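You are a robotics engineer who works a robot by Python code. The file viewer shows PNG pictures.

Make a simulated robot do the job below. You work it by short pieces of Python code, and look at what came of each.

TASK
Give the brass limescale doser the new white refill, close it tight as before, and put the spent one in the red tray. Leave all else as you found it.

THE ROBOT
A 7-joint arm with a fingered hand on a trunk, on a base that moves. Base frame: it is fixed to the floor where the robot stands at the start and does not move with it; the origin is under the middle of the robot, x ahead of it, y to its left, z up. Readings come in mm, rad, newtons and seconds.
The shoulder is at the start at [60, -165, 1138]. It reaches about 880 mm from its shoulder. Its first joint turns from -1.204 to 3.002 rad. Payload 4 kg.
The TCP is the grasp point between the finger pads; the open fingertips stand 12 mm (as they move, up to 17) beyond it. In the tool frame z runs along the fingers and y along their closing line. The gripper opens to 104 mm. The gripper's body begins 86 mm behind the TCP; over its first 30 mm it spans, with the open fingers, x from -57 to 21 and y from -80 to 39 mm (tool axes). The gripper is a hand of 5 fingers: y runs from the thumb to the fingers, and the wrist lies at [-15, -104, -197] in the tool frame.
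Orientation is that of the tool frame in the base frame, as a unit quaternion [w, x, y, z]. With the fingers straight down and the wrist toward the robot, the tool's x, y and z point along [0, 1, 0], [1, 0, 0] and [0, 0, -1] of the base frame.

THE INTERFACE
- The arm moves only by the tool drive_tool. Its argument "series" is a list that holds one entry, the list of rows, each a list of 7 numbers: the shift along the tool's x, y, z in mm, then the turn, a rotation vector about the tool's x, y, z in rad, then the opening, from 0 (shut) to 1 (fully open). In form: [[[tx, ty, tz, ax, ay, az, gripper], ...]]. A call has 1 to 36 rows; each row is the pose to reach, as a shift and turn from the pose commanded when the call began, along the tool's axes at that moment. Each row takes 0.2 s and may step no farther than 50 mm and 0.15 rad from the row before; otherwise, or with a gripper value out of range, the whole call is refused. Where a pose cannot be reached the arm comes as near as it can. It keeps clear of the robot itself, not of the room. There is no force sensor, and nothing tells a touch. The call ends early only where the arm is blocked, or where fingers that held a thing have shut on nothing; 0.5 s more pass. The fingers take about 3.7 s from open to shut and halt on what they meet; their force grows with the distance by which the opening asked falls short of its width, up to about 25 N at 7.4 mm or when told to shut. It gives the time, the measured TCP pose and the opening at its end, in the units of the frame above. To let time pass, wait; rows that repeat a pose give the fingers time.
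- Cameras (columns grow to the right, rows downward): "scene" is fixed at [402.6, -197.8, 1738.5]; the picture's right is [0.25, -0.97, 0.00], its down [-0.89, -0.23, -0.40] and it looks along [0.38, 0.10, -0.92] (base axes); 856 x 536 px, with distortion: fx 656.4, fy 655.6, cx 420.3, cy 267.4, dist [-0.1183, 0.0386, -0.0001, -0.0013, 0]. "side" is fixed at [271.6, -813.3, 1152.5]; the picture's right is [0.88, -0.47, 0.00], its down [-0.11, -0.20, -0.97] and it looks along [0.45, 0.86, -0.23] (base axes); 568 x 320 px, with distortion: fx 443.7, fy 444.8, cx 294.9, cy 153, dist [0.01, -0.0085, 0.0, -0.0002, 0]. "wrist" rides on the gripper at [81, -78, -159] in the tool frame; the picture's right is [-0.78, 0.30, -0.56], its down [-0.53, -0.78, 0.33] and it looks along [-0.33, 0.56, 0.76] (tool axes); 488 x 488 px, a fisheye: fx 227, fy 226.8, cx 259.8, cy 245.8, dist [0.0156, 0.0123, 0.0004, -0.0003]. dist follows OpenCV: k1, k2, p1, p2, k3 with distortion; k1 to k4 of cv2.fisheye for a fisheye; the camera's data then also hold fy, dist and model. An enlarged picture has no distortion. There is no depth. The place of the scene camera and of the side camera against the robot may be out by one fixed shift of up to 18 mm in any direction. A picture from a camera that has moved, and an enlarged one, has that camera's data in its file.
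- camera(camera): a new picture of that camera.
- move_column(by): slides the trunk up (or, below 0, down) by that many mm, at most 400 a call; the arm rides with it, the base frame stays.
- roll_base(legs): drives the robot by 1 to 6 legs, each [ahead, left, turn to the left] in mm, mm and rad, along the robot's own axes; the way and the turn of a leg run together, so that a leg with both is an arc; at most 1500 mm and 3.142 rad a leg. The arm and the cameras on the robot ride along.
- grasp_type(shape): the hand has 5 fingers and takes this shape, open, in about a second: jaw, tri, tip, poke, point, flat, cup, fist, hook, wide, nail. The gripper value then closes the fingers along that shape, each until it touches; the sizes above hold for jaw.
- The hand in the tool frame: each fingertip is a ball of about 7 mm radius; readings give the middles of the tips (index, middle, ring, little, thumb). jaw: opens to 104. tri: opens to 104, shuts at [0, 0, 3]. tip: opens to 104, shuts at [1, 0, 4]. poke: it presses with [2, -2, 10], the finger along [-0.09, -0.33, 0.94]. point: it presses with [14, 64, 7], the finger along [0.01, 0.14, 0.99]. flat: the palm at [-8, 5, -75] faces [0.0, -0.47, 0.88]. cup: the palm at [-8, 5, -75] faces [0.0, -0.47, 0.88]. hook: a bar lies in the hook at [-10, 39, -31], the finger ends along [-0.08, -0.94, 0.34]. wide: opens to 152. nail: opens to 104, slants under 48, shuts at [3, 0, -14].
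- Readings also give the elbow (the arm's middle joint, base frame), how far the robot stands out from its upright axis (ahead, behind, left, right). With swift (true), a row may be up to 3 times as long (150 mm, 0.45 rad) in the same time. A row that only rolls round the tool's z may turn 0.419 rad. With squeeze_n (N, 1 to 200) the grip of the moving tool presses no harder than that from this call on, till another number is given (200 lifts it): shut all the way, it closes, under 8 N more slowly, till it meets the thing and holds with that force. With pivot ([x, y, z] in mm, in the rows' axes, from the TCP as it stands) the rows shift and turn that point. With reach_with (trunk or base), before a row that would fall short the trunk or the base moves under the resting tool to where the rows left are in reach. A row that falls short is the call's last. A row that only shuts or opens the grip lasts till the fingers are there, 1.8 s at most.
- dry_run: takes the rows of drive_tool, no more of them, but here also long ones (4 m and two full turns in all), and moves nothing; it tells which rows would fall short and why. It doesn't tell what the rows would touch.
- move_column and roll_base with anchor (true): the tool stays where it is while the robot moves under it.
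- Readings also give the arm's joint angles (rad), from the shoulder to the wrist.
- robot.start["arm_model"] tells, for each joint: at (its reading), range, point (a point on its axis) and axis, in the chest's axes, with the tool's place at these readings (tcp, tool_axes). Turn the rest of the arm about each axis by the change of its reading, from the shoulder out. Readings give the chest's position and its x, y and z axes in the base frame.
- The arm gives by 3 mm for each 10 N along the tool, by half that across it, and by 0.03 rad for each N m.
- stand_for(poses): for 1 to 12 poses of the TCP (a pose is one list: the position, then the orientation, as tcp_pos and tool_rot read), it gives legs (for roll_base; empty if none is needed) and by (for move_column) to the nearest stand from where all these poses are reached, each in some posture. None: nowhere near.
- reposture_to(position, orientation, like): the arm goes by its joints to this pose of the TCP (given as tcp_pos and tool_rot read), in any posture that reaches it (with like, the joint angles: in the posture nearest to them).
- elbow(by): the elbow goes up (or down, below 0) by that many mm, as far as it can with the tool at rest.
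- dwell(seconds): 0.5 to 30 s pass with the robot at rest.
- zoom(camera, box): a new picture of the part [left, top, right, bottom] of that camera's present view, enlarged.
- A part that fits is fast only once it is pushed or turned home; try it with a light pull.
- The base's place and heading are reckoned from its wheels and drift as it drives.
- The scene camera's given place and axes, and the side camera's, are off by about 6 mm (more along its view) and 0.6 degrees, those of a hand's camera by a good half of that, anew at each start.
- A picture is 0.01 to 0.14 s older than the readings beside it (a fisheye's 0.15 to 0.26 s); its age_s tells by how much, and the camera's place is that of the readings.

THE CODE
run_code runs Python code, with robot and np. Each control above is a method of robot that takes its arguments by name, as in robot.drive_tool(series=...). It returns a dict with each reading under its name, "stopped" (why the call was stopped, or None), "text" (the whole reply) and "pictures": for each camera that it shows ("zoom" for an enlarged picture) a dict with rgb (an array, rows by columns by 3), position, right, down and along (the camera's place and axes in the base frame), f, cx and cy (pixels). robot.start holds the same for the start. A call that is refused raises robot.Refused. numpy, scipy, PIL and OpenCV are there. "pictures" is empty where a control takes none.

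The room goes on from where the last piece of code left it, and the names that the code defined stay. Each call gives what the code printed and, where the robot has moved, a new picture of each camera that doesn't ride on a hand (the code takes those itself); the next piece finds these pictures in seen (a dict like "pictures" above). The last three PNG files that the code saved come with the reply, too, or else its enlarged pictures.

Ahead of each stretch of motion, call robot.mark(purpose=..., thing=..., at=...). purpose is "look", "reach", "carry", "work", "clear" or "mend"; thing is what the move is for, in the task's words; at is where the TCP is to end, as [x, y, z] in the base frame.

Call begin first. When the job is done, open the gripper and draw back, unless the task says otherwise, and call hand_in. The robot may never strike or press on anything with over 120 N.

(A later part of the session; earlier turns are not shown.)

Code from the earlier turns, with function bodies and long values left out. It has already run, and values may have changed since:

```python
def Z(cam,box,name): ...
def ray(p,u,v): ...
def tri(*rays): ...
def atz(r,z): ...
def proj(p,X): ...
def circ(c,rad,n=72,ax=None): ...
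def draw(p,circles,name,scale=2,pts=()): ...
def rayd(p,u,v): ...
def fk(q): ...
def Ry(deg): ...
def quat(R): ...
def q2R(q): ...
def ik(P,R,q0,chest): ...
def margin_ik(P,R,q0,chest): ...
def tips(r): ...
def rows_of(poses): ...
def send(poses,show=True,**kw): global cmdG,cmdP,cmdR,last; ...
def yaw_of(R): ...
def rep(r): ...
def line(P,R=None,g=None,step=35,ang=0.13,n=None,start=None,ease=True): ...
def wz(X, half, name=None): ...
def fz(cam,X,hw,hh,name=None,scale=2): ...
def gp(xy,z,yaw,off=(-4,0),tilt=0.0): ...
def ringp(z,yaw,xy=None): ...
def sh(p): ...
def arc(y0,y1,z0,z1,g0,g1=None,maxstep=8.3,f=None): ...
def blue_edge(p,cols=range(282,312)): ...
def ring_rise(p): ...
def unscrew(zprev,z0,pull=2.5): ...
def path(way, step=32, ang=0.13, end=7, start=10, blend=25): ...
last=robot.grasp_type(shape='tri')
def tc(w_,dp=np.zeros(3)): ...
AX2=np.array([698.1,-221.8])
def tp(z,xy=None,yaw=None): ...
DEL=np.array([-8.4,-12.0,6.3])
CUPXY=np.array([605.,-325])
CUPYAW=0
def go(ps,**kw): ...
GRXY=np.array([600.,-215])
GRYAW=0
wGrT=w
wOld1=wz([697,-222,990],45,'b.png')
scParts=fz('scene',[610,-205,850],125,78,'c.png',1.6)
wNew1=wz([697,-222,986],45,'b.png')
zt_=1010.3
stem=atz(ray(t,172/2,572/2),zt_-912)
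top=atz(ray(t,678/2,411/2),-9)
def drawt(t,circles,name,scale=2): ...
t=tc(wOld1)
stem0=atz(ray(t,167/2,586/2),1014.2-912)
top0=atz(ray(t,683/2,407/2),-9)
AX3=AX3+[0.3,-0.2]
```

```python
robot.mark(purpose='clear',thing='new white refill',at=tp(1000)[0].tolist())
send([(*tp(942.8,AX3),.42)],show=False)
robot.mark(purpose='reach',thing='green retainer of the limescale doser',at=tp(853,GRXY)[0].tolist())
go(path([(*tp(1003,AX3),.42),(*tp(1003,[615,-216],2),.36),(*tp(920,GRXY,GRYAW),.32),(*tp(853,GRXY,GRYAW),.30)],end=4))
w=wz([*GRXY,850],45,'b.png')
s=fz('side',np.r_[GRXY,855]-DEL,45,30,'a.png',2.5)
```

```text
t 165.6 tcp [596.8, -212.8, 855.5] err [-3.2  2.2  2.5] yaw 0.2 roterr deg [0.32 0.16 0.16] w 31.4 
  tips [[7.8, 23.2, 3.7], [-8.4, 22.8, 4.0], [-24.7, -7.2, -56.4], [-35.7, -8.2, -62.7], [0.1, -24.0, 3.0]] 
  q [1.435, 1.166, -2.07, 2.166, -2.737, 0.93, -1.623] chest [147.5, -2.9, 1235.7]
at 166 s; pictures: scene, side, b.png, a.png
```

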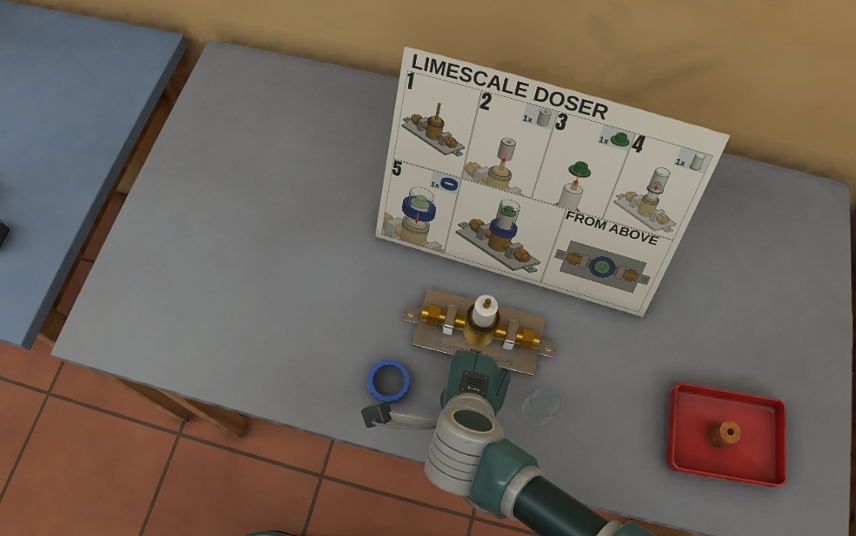

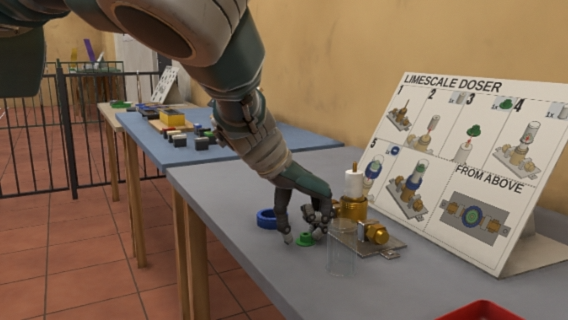

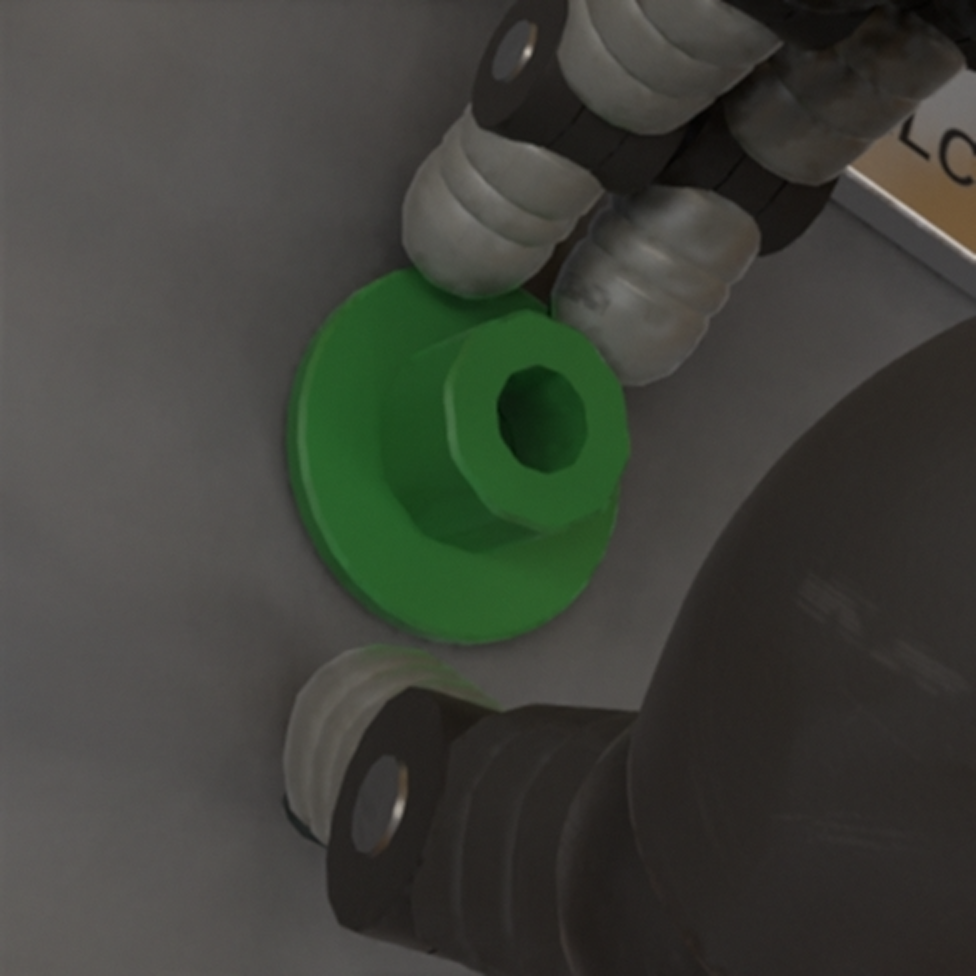

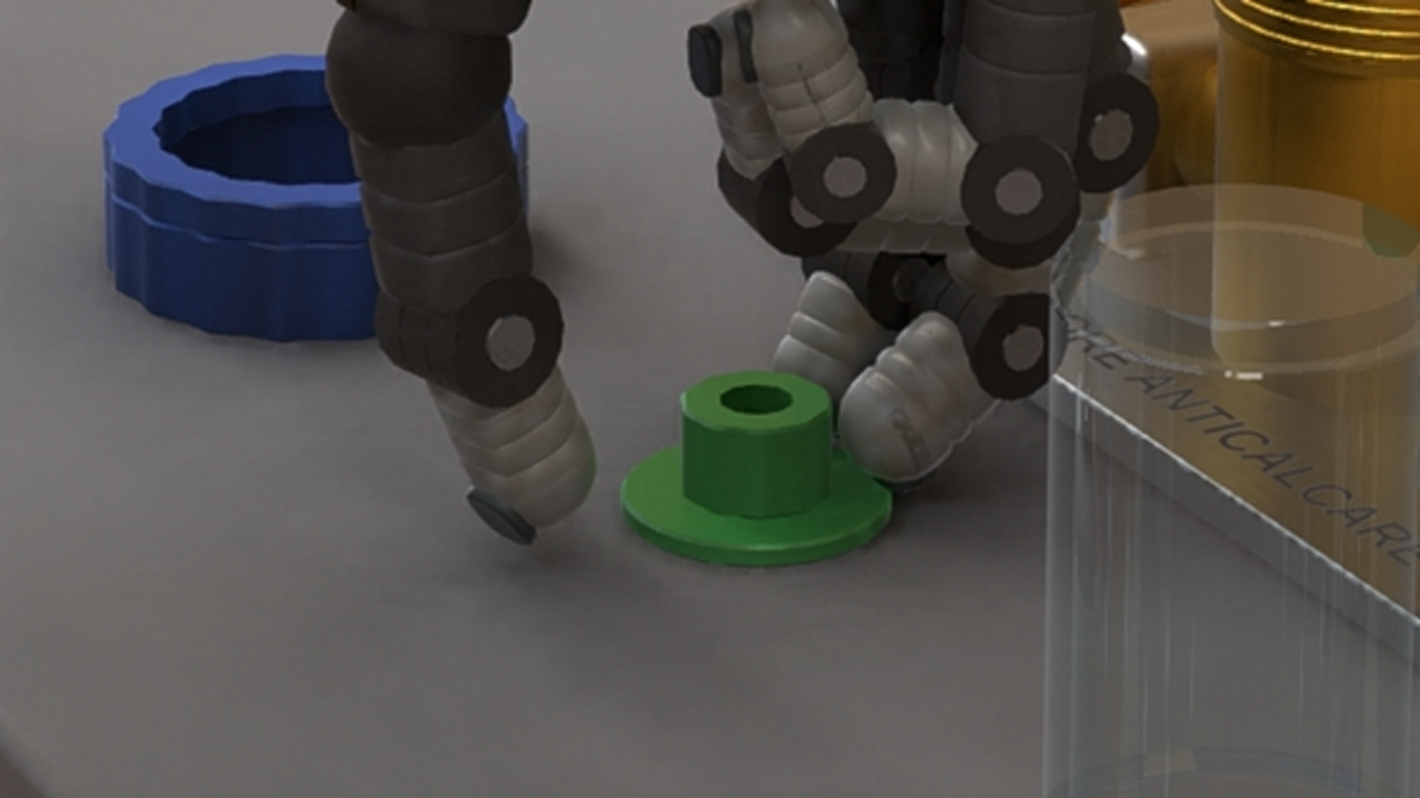

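```python
a=atz(ray(tc(w),542/2,419/2),855.3-855.3);b=atz(ray(tc(wGrT),512/2,473/2),854.3-855.3)
print(a,b)
d=(Ry(GRYAW)@np.r_[(a-b)[:2],0])[:2];print(d)
assert np.linalg.norm(d)<9
GR2=GRXY+d
send([(*tp(853,GRXY+0.6*d,GRYAW),.28),(*tp(852.8,GR2,GRYAW),.24),(*tp(852.8,GR2,GRYAW),.05)],squeeze_n=9)
s=fz('side',np.r_[GRXY,855]-DEL,45,30,'c.png',2.5)
assert 9<last['width']<20
robot.mark(purpose='carry',thing='green retainer of the limescale doser',at=tp(965)[0].tolist())
go(path([(*tp(930,GR2,GRYAW),.05),(*tp(1000,[640,-219],3),.05),(*tp(1000),.05),(*tp(987),.05)],end=4,start=6))
sGr2=fz('side',[705,-210,965],45,30,'a.png',2.5)
wGr2=wz([697,-222,972],45,'b.png')
```

```text
[-2.1   5.58  0.  ] [-0.21  0.2  -1.  ]
[ 5.38 -1.89]
t 167.0 tcp [603.3, -214.9, 853.7] err [-2.08  1.99  0.9 ] yaw 0.2 roterr deg [0.32 0.16 0.16] w 19.7 
  tips [[8.5, 13.7, 2.8], [-8.7, 16.2, 3.8], [-24.8, -5.4, -63.7], [-35.9, -6.9, -69.0], [0.1, -11.9, 0.9]] 
  q [1.44, 1.159, -2.065, 2.147, -2.723, 0.92, -1.634] chest [147.4, -2.9, 1235.8]
t 169.8 tcp [695.3, -221.0, 987.8] err [-2.8  0.8  0.8] yaw 4.9 roterr deg [ 0.16  0.01 -0.06] w 14.1 
  tips [[8.6, 13.3, 3.5], [-8.9, 14.4, 3.4], [-25.7, -3.3, -66.8], [-36.6, -5.9, -69.7], [0.7, -12.8, 2.2]] 
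  q [1.754, 1.114, -1.953, 1.983, -2.14, 0.92, -2.126] chest [147.9, -3.5, 1236.3]
at 170 s; pictures: scene, side, c.png, a.png, b.png
```

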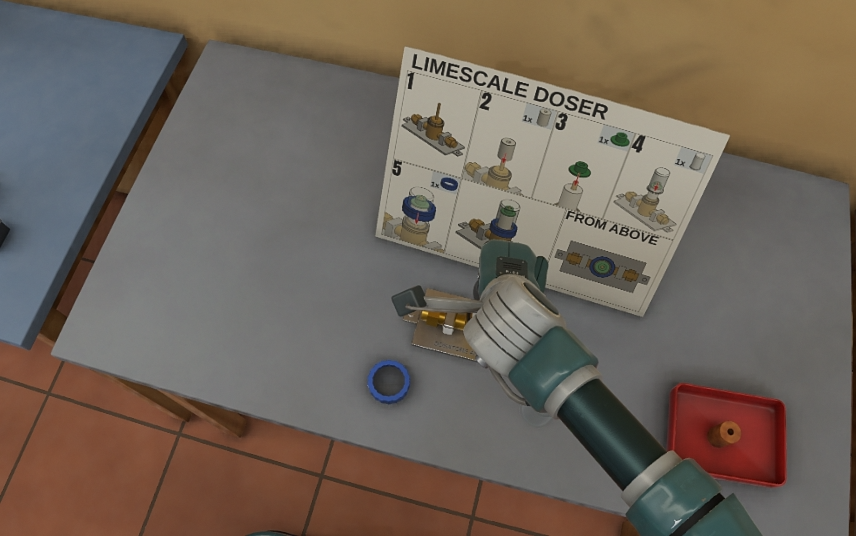

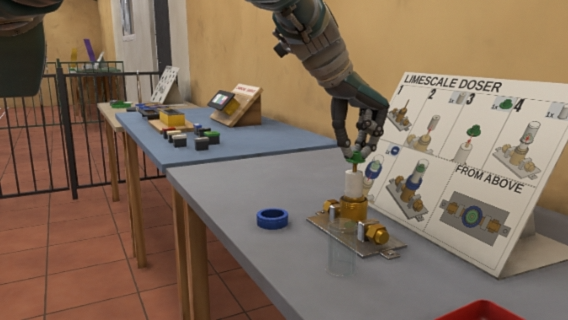

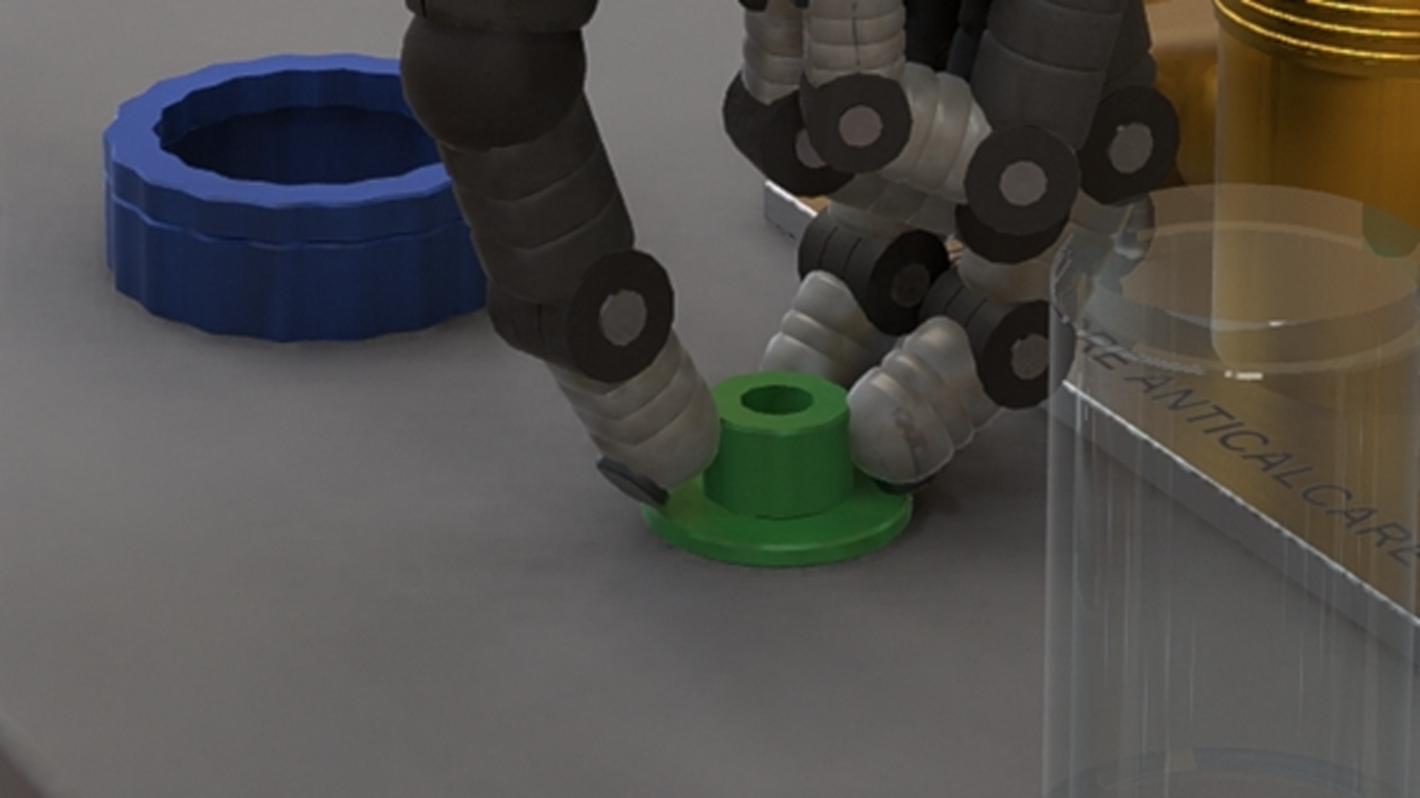

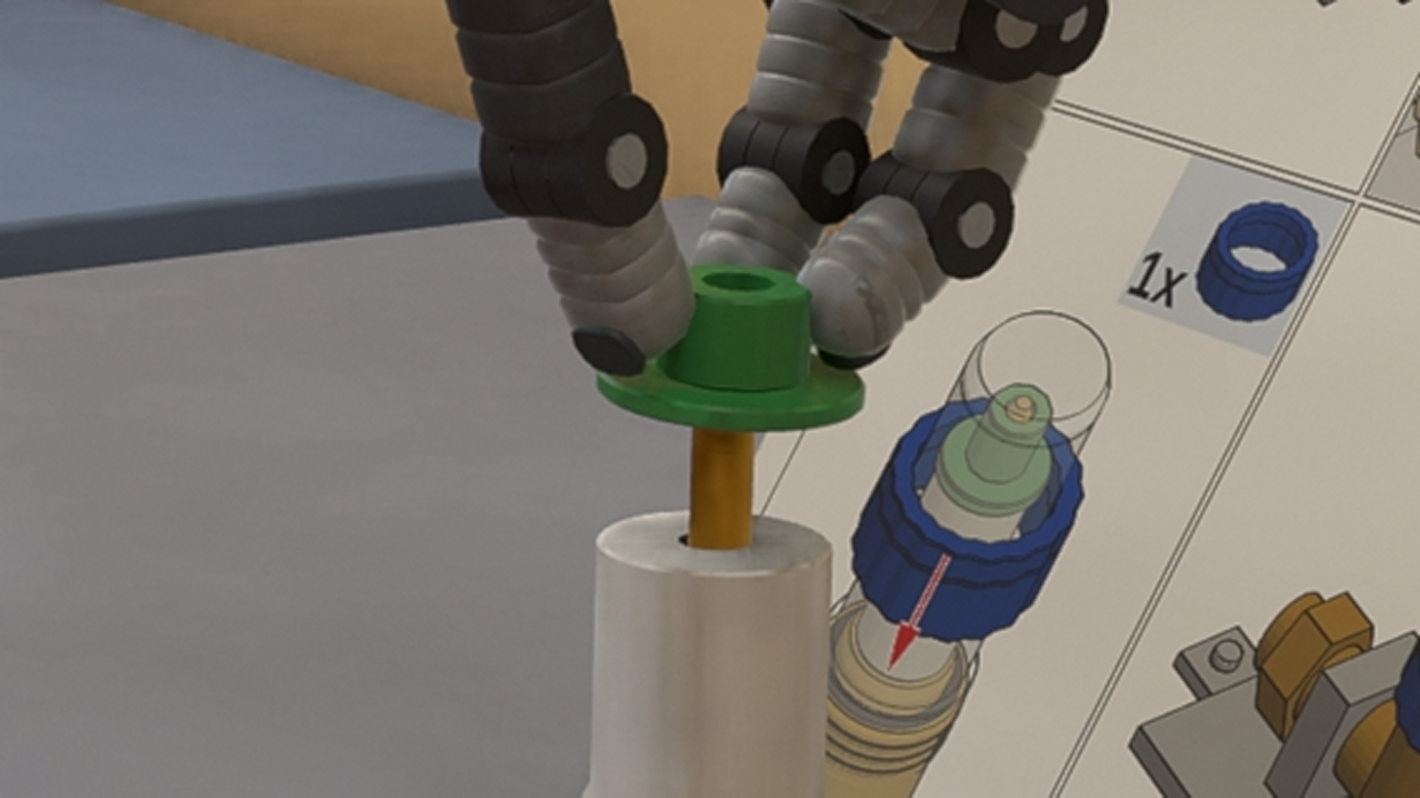

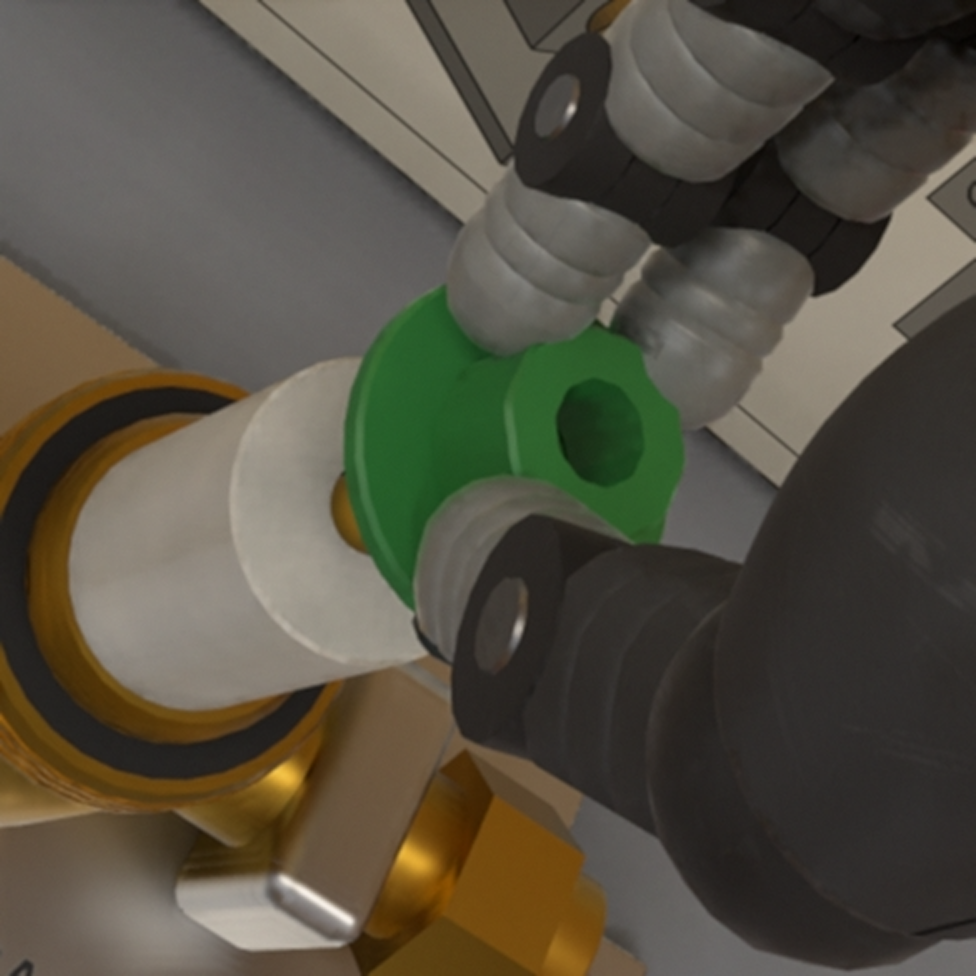

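```python
AX4=AX2+[-0.8,0.6]
send([(*tp(z,AX4),.05) for z in (986,983.5,980,976,972,969,967.5)])
s=fz('side',[705,-210,955],45,30,'a.png',2.5)
w=wz([697,-222,960],45,'b.png')
```

```text
t 171.5 tcp [693.9, -218.1, 969.2] err [-3.4  3.1  1.7] yaw 4.9 roterr deg [ 0.16  0.01 -0.06] w 14.1 
  tips [[8.6, 13.3, 3.5], [-8.9, 14.4, 3.4], [-25.7, -3.3, -66.8], [-36.6, -5.9, -69.7], [0.7, -12.8, 2.2]] 
  q [1.714, 1.107, -1.96, 1.977, -2.192, 0.895, -2.093] chest [147.9, -3.4, 1236.3]
at 172 s; pictures: scene, side, a.png, b.png
```

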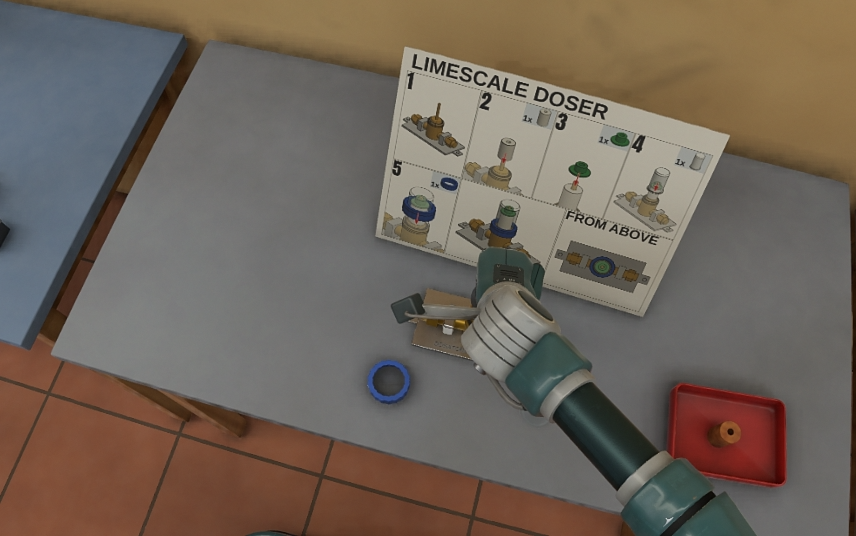

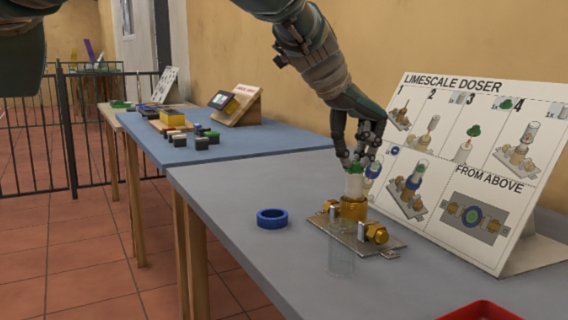

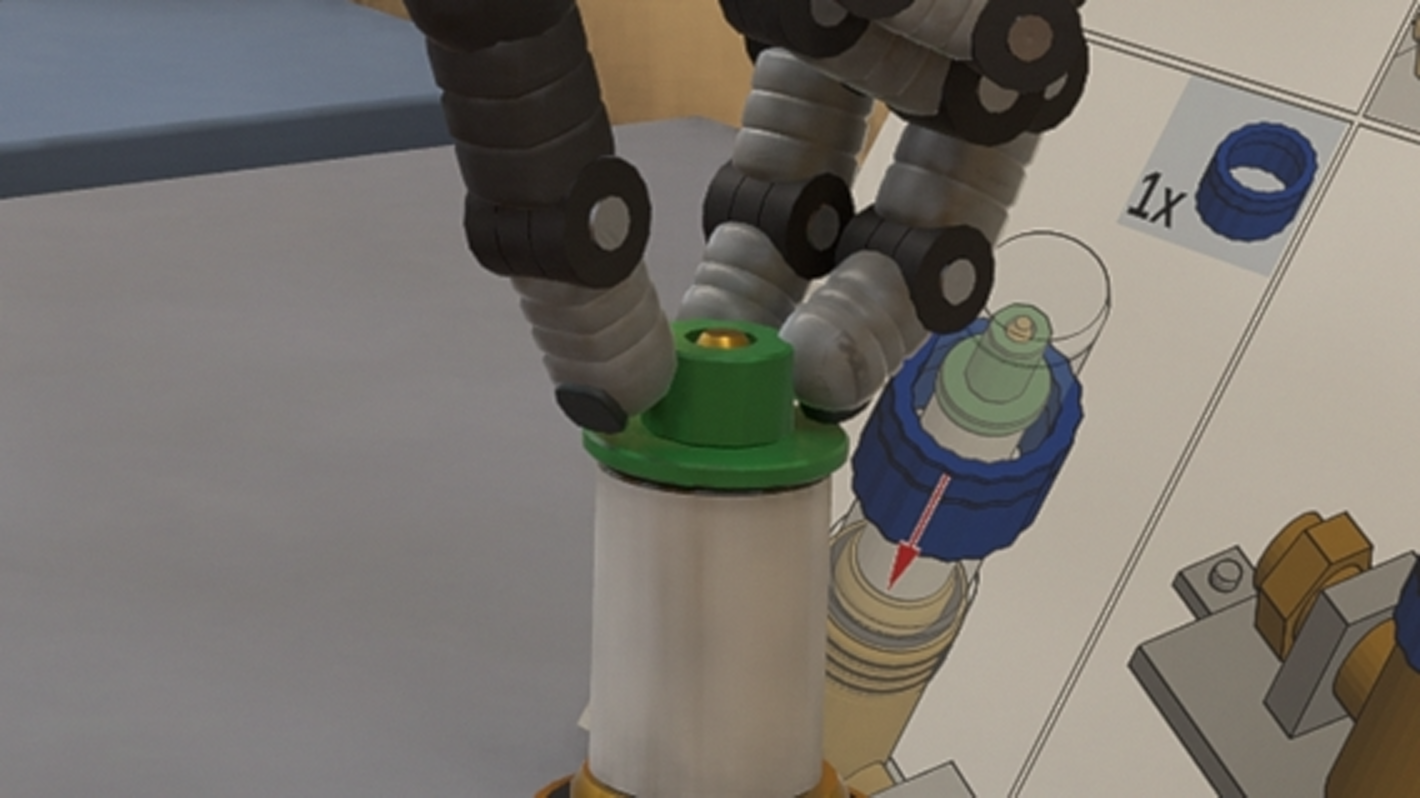

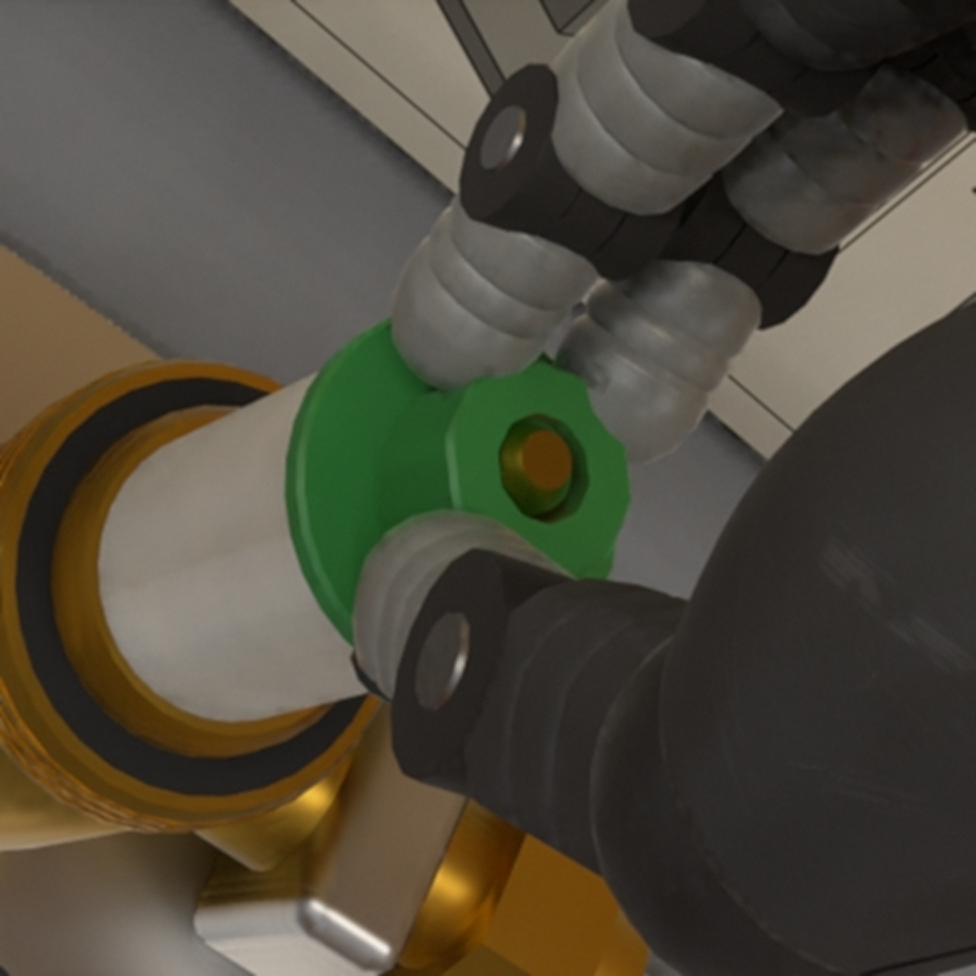

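```python
g=atz(ray(sh(scParts),675/1.6,419/1.6),855.3);c=atz(ray(sh(scParts),1134/1.6,483/1.6),913.5);rg=atz(ray(sh(scParts),285/1.6,370/1.6),861)
off=GR2-g[:2];print(off,c[:2]+off,rg[:2]+off)
send([(*tp(965.8,AX4),.05)],show=False)
robot.mark(purpose='clear',thing='green retainer of the limescale doser',at=tp(1000)[0].tolist())
send([(*tp(965.8,AX4),.32)],show=False)
CUP2=0.5*(CUPXY+c[:2]+off)
robot.mark(purpose='reach',thing='clear cup of the limescale doser',at=tp(898,CUP2)[0].tolist())
go(path([(*tp(1003,AX4),.40),(*tp(1000,[650,-275],2),.52),(*tp(955,CUP2,CUPYAW),.58),(*tp(898,CUP2,CUPYAW),.56)],end=5))
w=wz([*CUPXY,870],60,'b.png')
s=fz('side',np.r_[CUPXY,875]-DEL,70,48,'a.png',2.5)
s2=fz('scene',[705,-210,930],50,36,'c.png',1.2)
```

```text
[ 2.55 -2.38] [ 603.7  -325.03] [ 591.74 -117.94]
t 176.4 tcp [601.1, -322.9, 898.5] err [-3.25  2.12  0.5 ] yaw -0.1 roterr deg [ 0.24 -0.08 -0.08] w 57.6 
  tips [[8.9, 35.9, 3.4], [-8.5, 37.1, 3.3], [-24.6, -6.8, -54.4], [-36.9, -8.8, -62.4], [0.2, -37.5, 2.9]] 
  q [1.59, 1.475, -2.068, 2.098, -2.433, 0.721, -2.096] chest [146.8, -4.9, 1238.4]
at 176 s; pictures: scene, side, b.png, a.png, c.png
```

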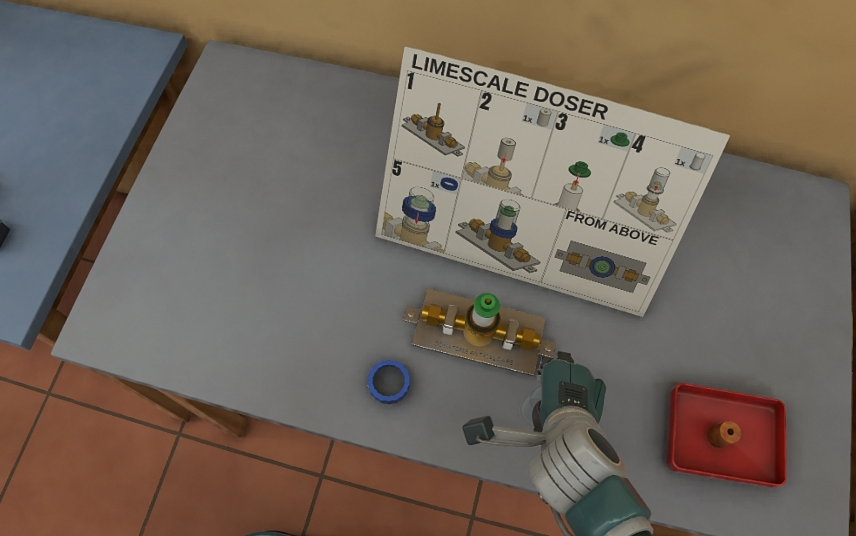

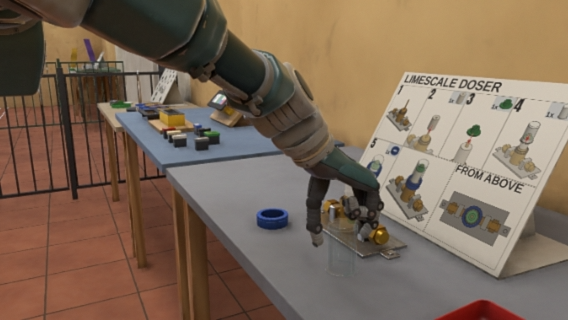

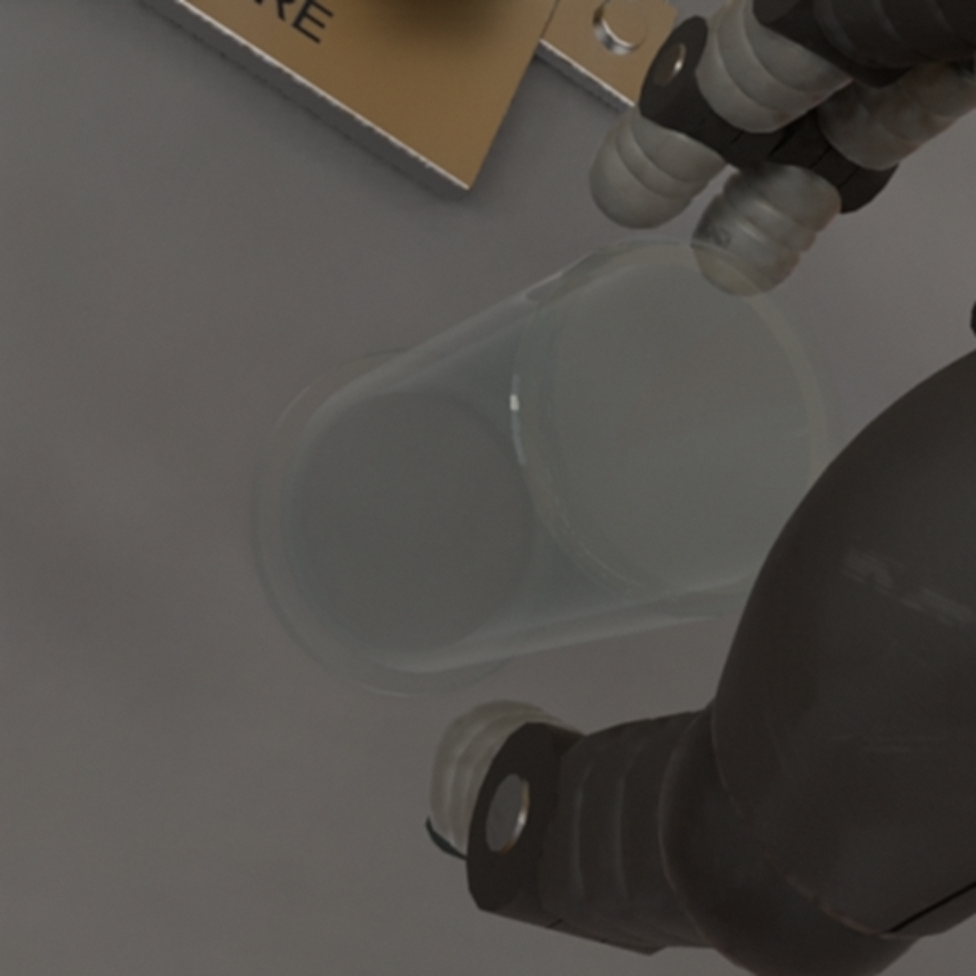

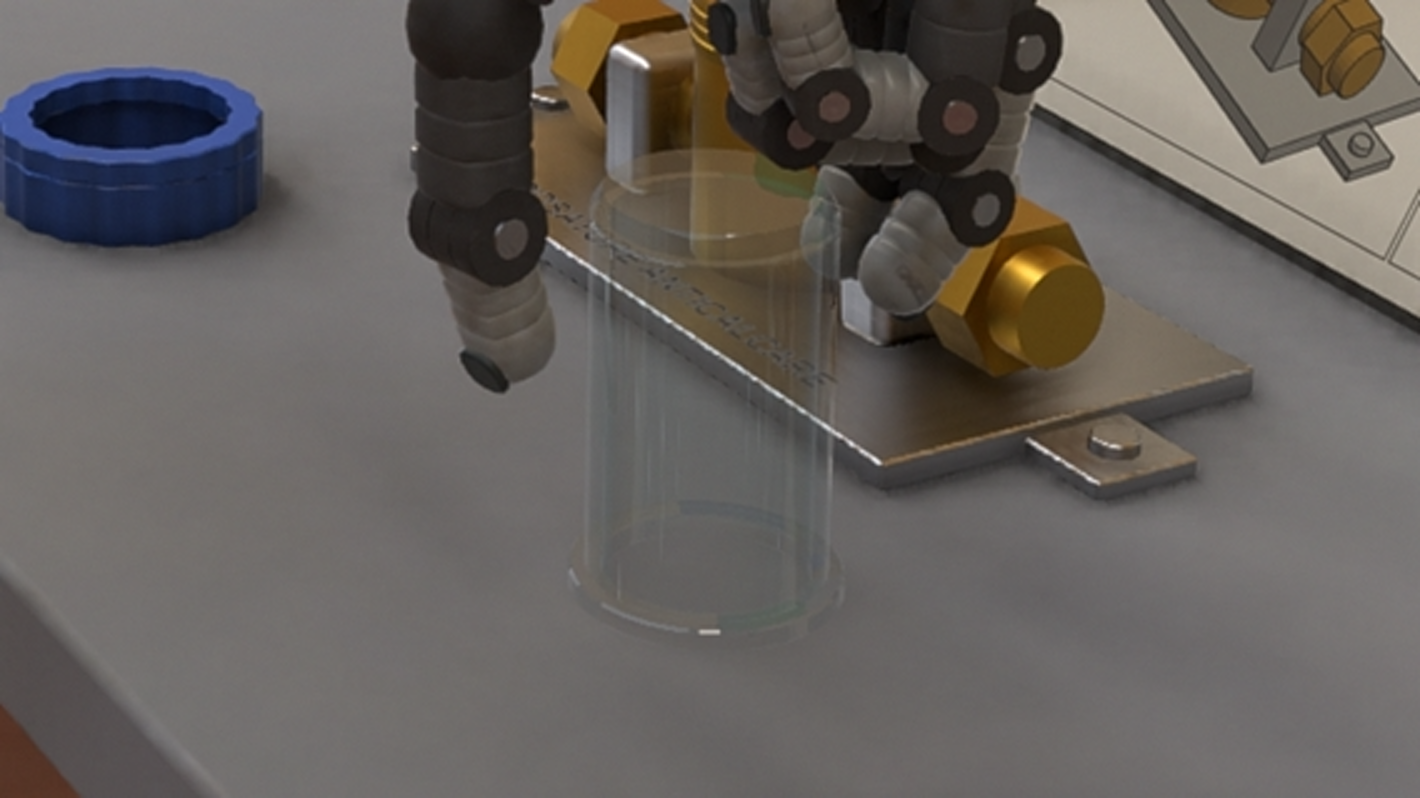

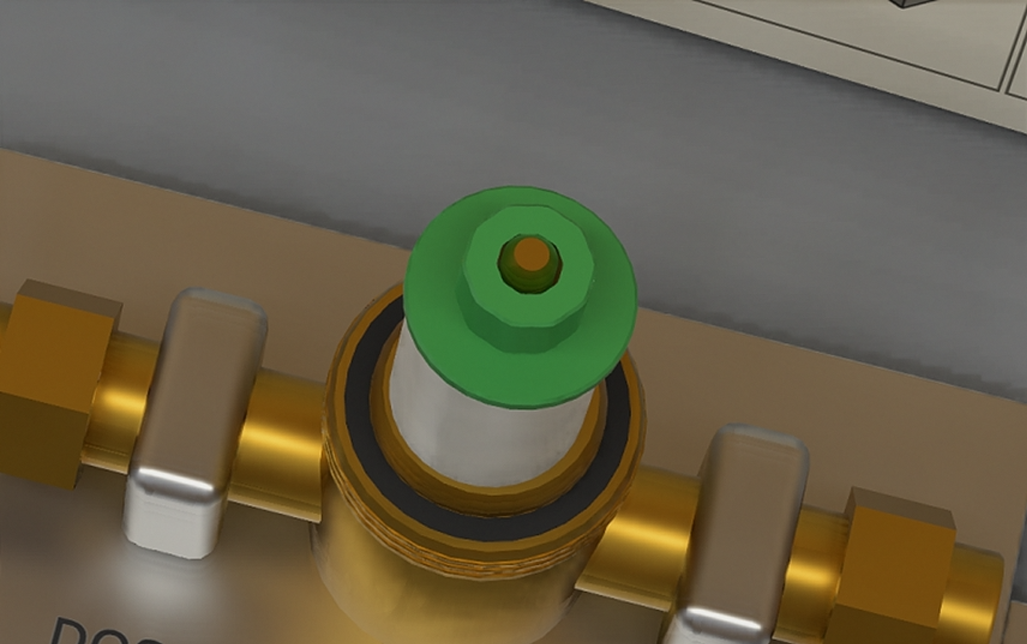

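```python
send([(*tp(898,CUP2,CUPYAW),.30)],squeeze_n=14)
assert 32<last['width']<44
robot.mark(purpose='carry',thing='clear cup of the limescale doser',at=tp(962)[0].tolist())
go(path([(*tp(985,CUP2,CUPYAW),.3),(*tp(1046,[640,-286],2),.3),(*tp(1046),.3),(*tp(1022),.3)],end=4,start=7))
sCup3=fz('side',[705,-210,975],60,42,'a.png',2.5)
wCup3=wz([697,-222,968],45,'b.png')
```

```text
t 177.7 tcp [601.3, -322.9, 898.7] err [-3.05  2.12  0.7 ] yaw -0.1 roterr deg [ 0.24 -0.08 -0.08] w 36.9 
  tips [[9.2, 25.0, 4.3], [-8.5, 26.0, 3.2], [-25.3, -6.7, -61.0], [-36.0, -6.7, -67.1], [-0.1, -25.2, 2.9]] 
  q [1.59, 1.475, -2.068, 2.098, -2.433, 0.723, -2.096] chest [146.8, -4.9, 1238.4]
t 180.6 tcp [696.7, -221.4, 1022.6] err [-1.4  0.4  0.6] yaw 5.1 roterr deg [-0.09  0.24  0.11] w 36.8 
  tips [[9.2, 25.0, 4.3], [-8.5, 26.0, 3.2], [-24.2, -4.3, -65.8], [-37.2, -5.1, -71.0], [-0.1, -25.2, 2.9]] 
  q [1.792, 1.122, -1.892, 1.986, -2.053, 0.993, -2.194] chest [148.2, -4.3, 1238.8]
at 181 s; pictures: scene, side, a.png, b.png
```

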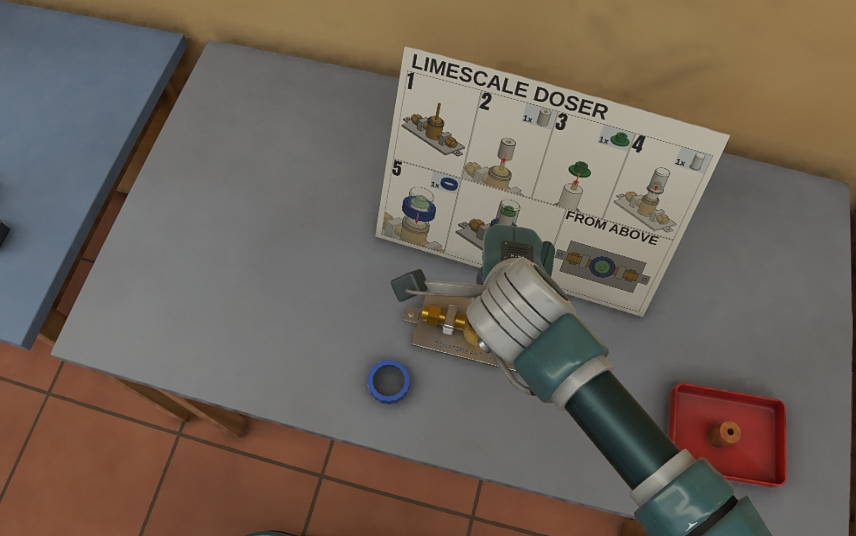

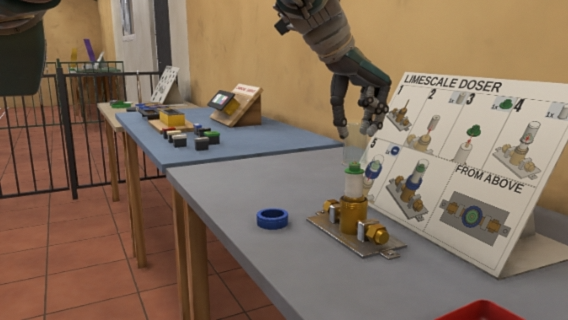

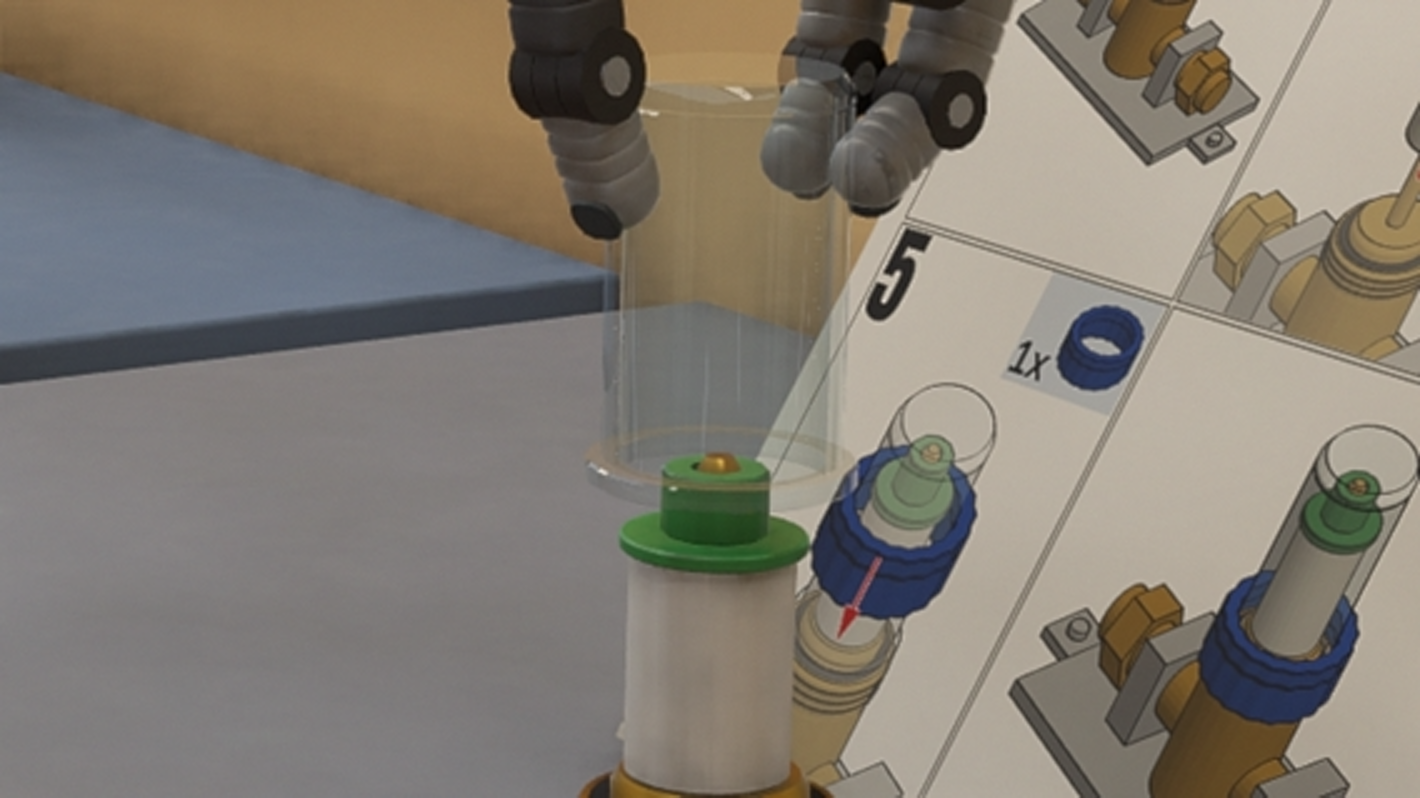

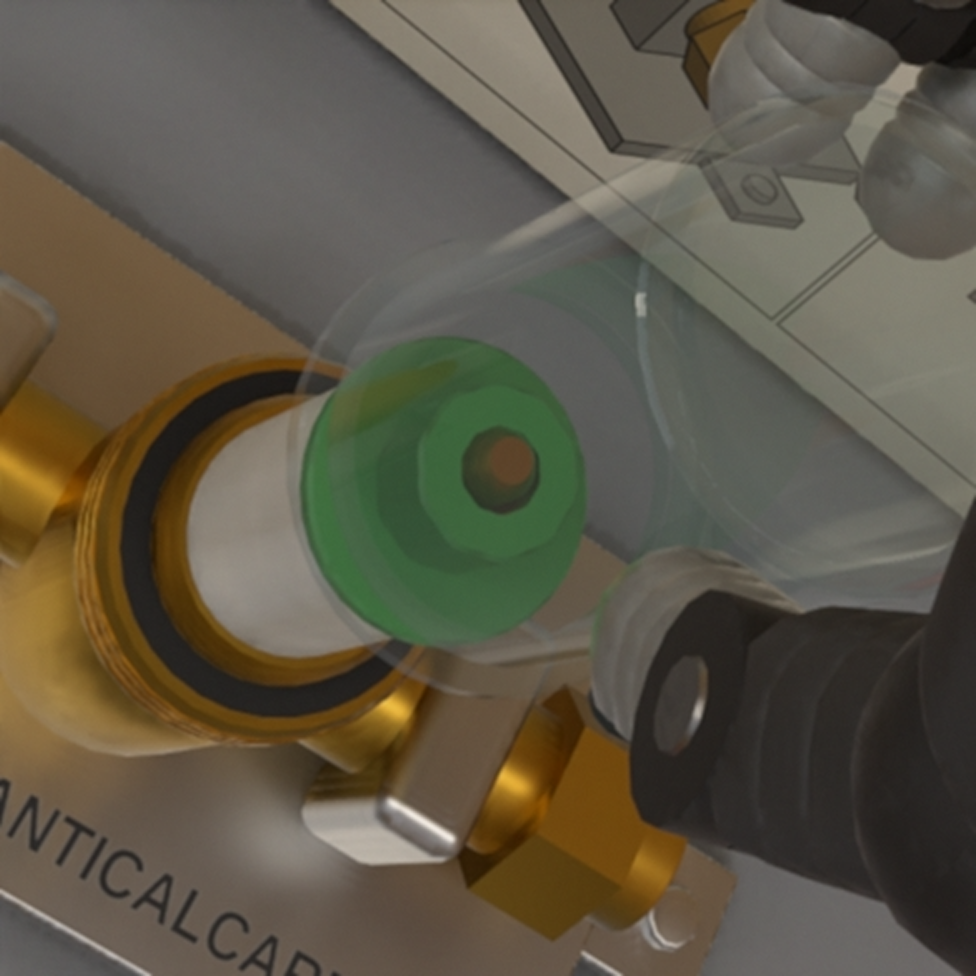

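```python
AX5=AX2+[-0.3,0.2]
send([(*tp(1018,AX5),.3),(*tp(1013,AX5),.3),(*tp(1007,AX5),.3),(*tp(999,AX5),.3),(*tp(989,AX5),.3),(*tp(979,AX5),.3),(*tp(973,AX5),.3),(*tp(971,AX5),.3)])
s=fz('side',[705,-210,935],50,36,'a.png',2.5)
w=wz([697,-222,925],45,'b.png')
```

```text
t 182.5 tcp [695.9, -220.9, 972.0] err [-1.9  0.7  1. ] yaw 5.1 roterr deg [-0.09  0.24  0.11] w 36.8 
  tips [[9.0, 25.8, 4.0], [-8.6, 25.4, 3.9], [-24.2, -4.3, -65.8], [-37.2, -5.1, -71.0], [-1.2, -24.2, 2.5]] 
  q [1.717, 1.103, -1.958, 1.972, -2.178, 0.902, -2.107] chest [147.5, -4.3, 1238.0]
at 183 s; pictures: scene, side, a.png, b.png
```

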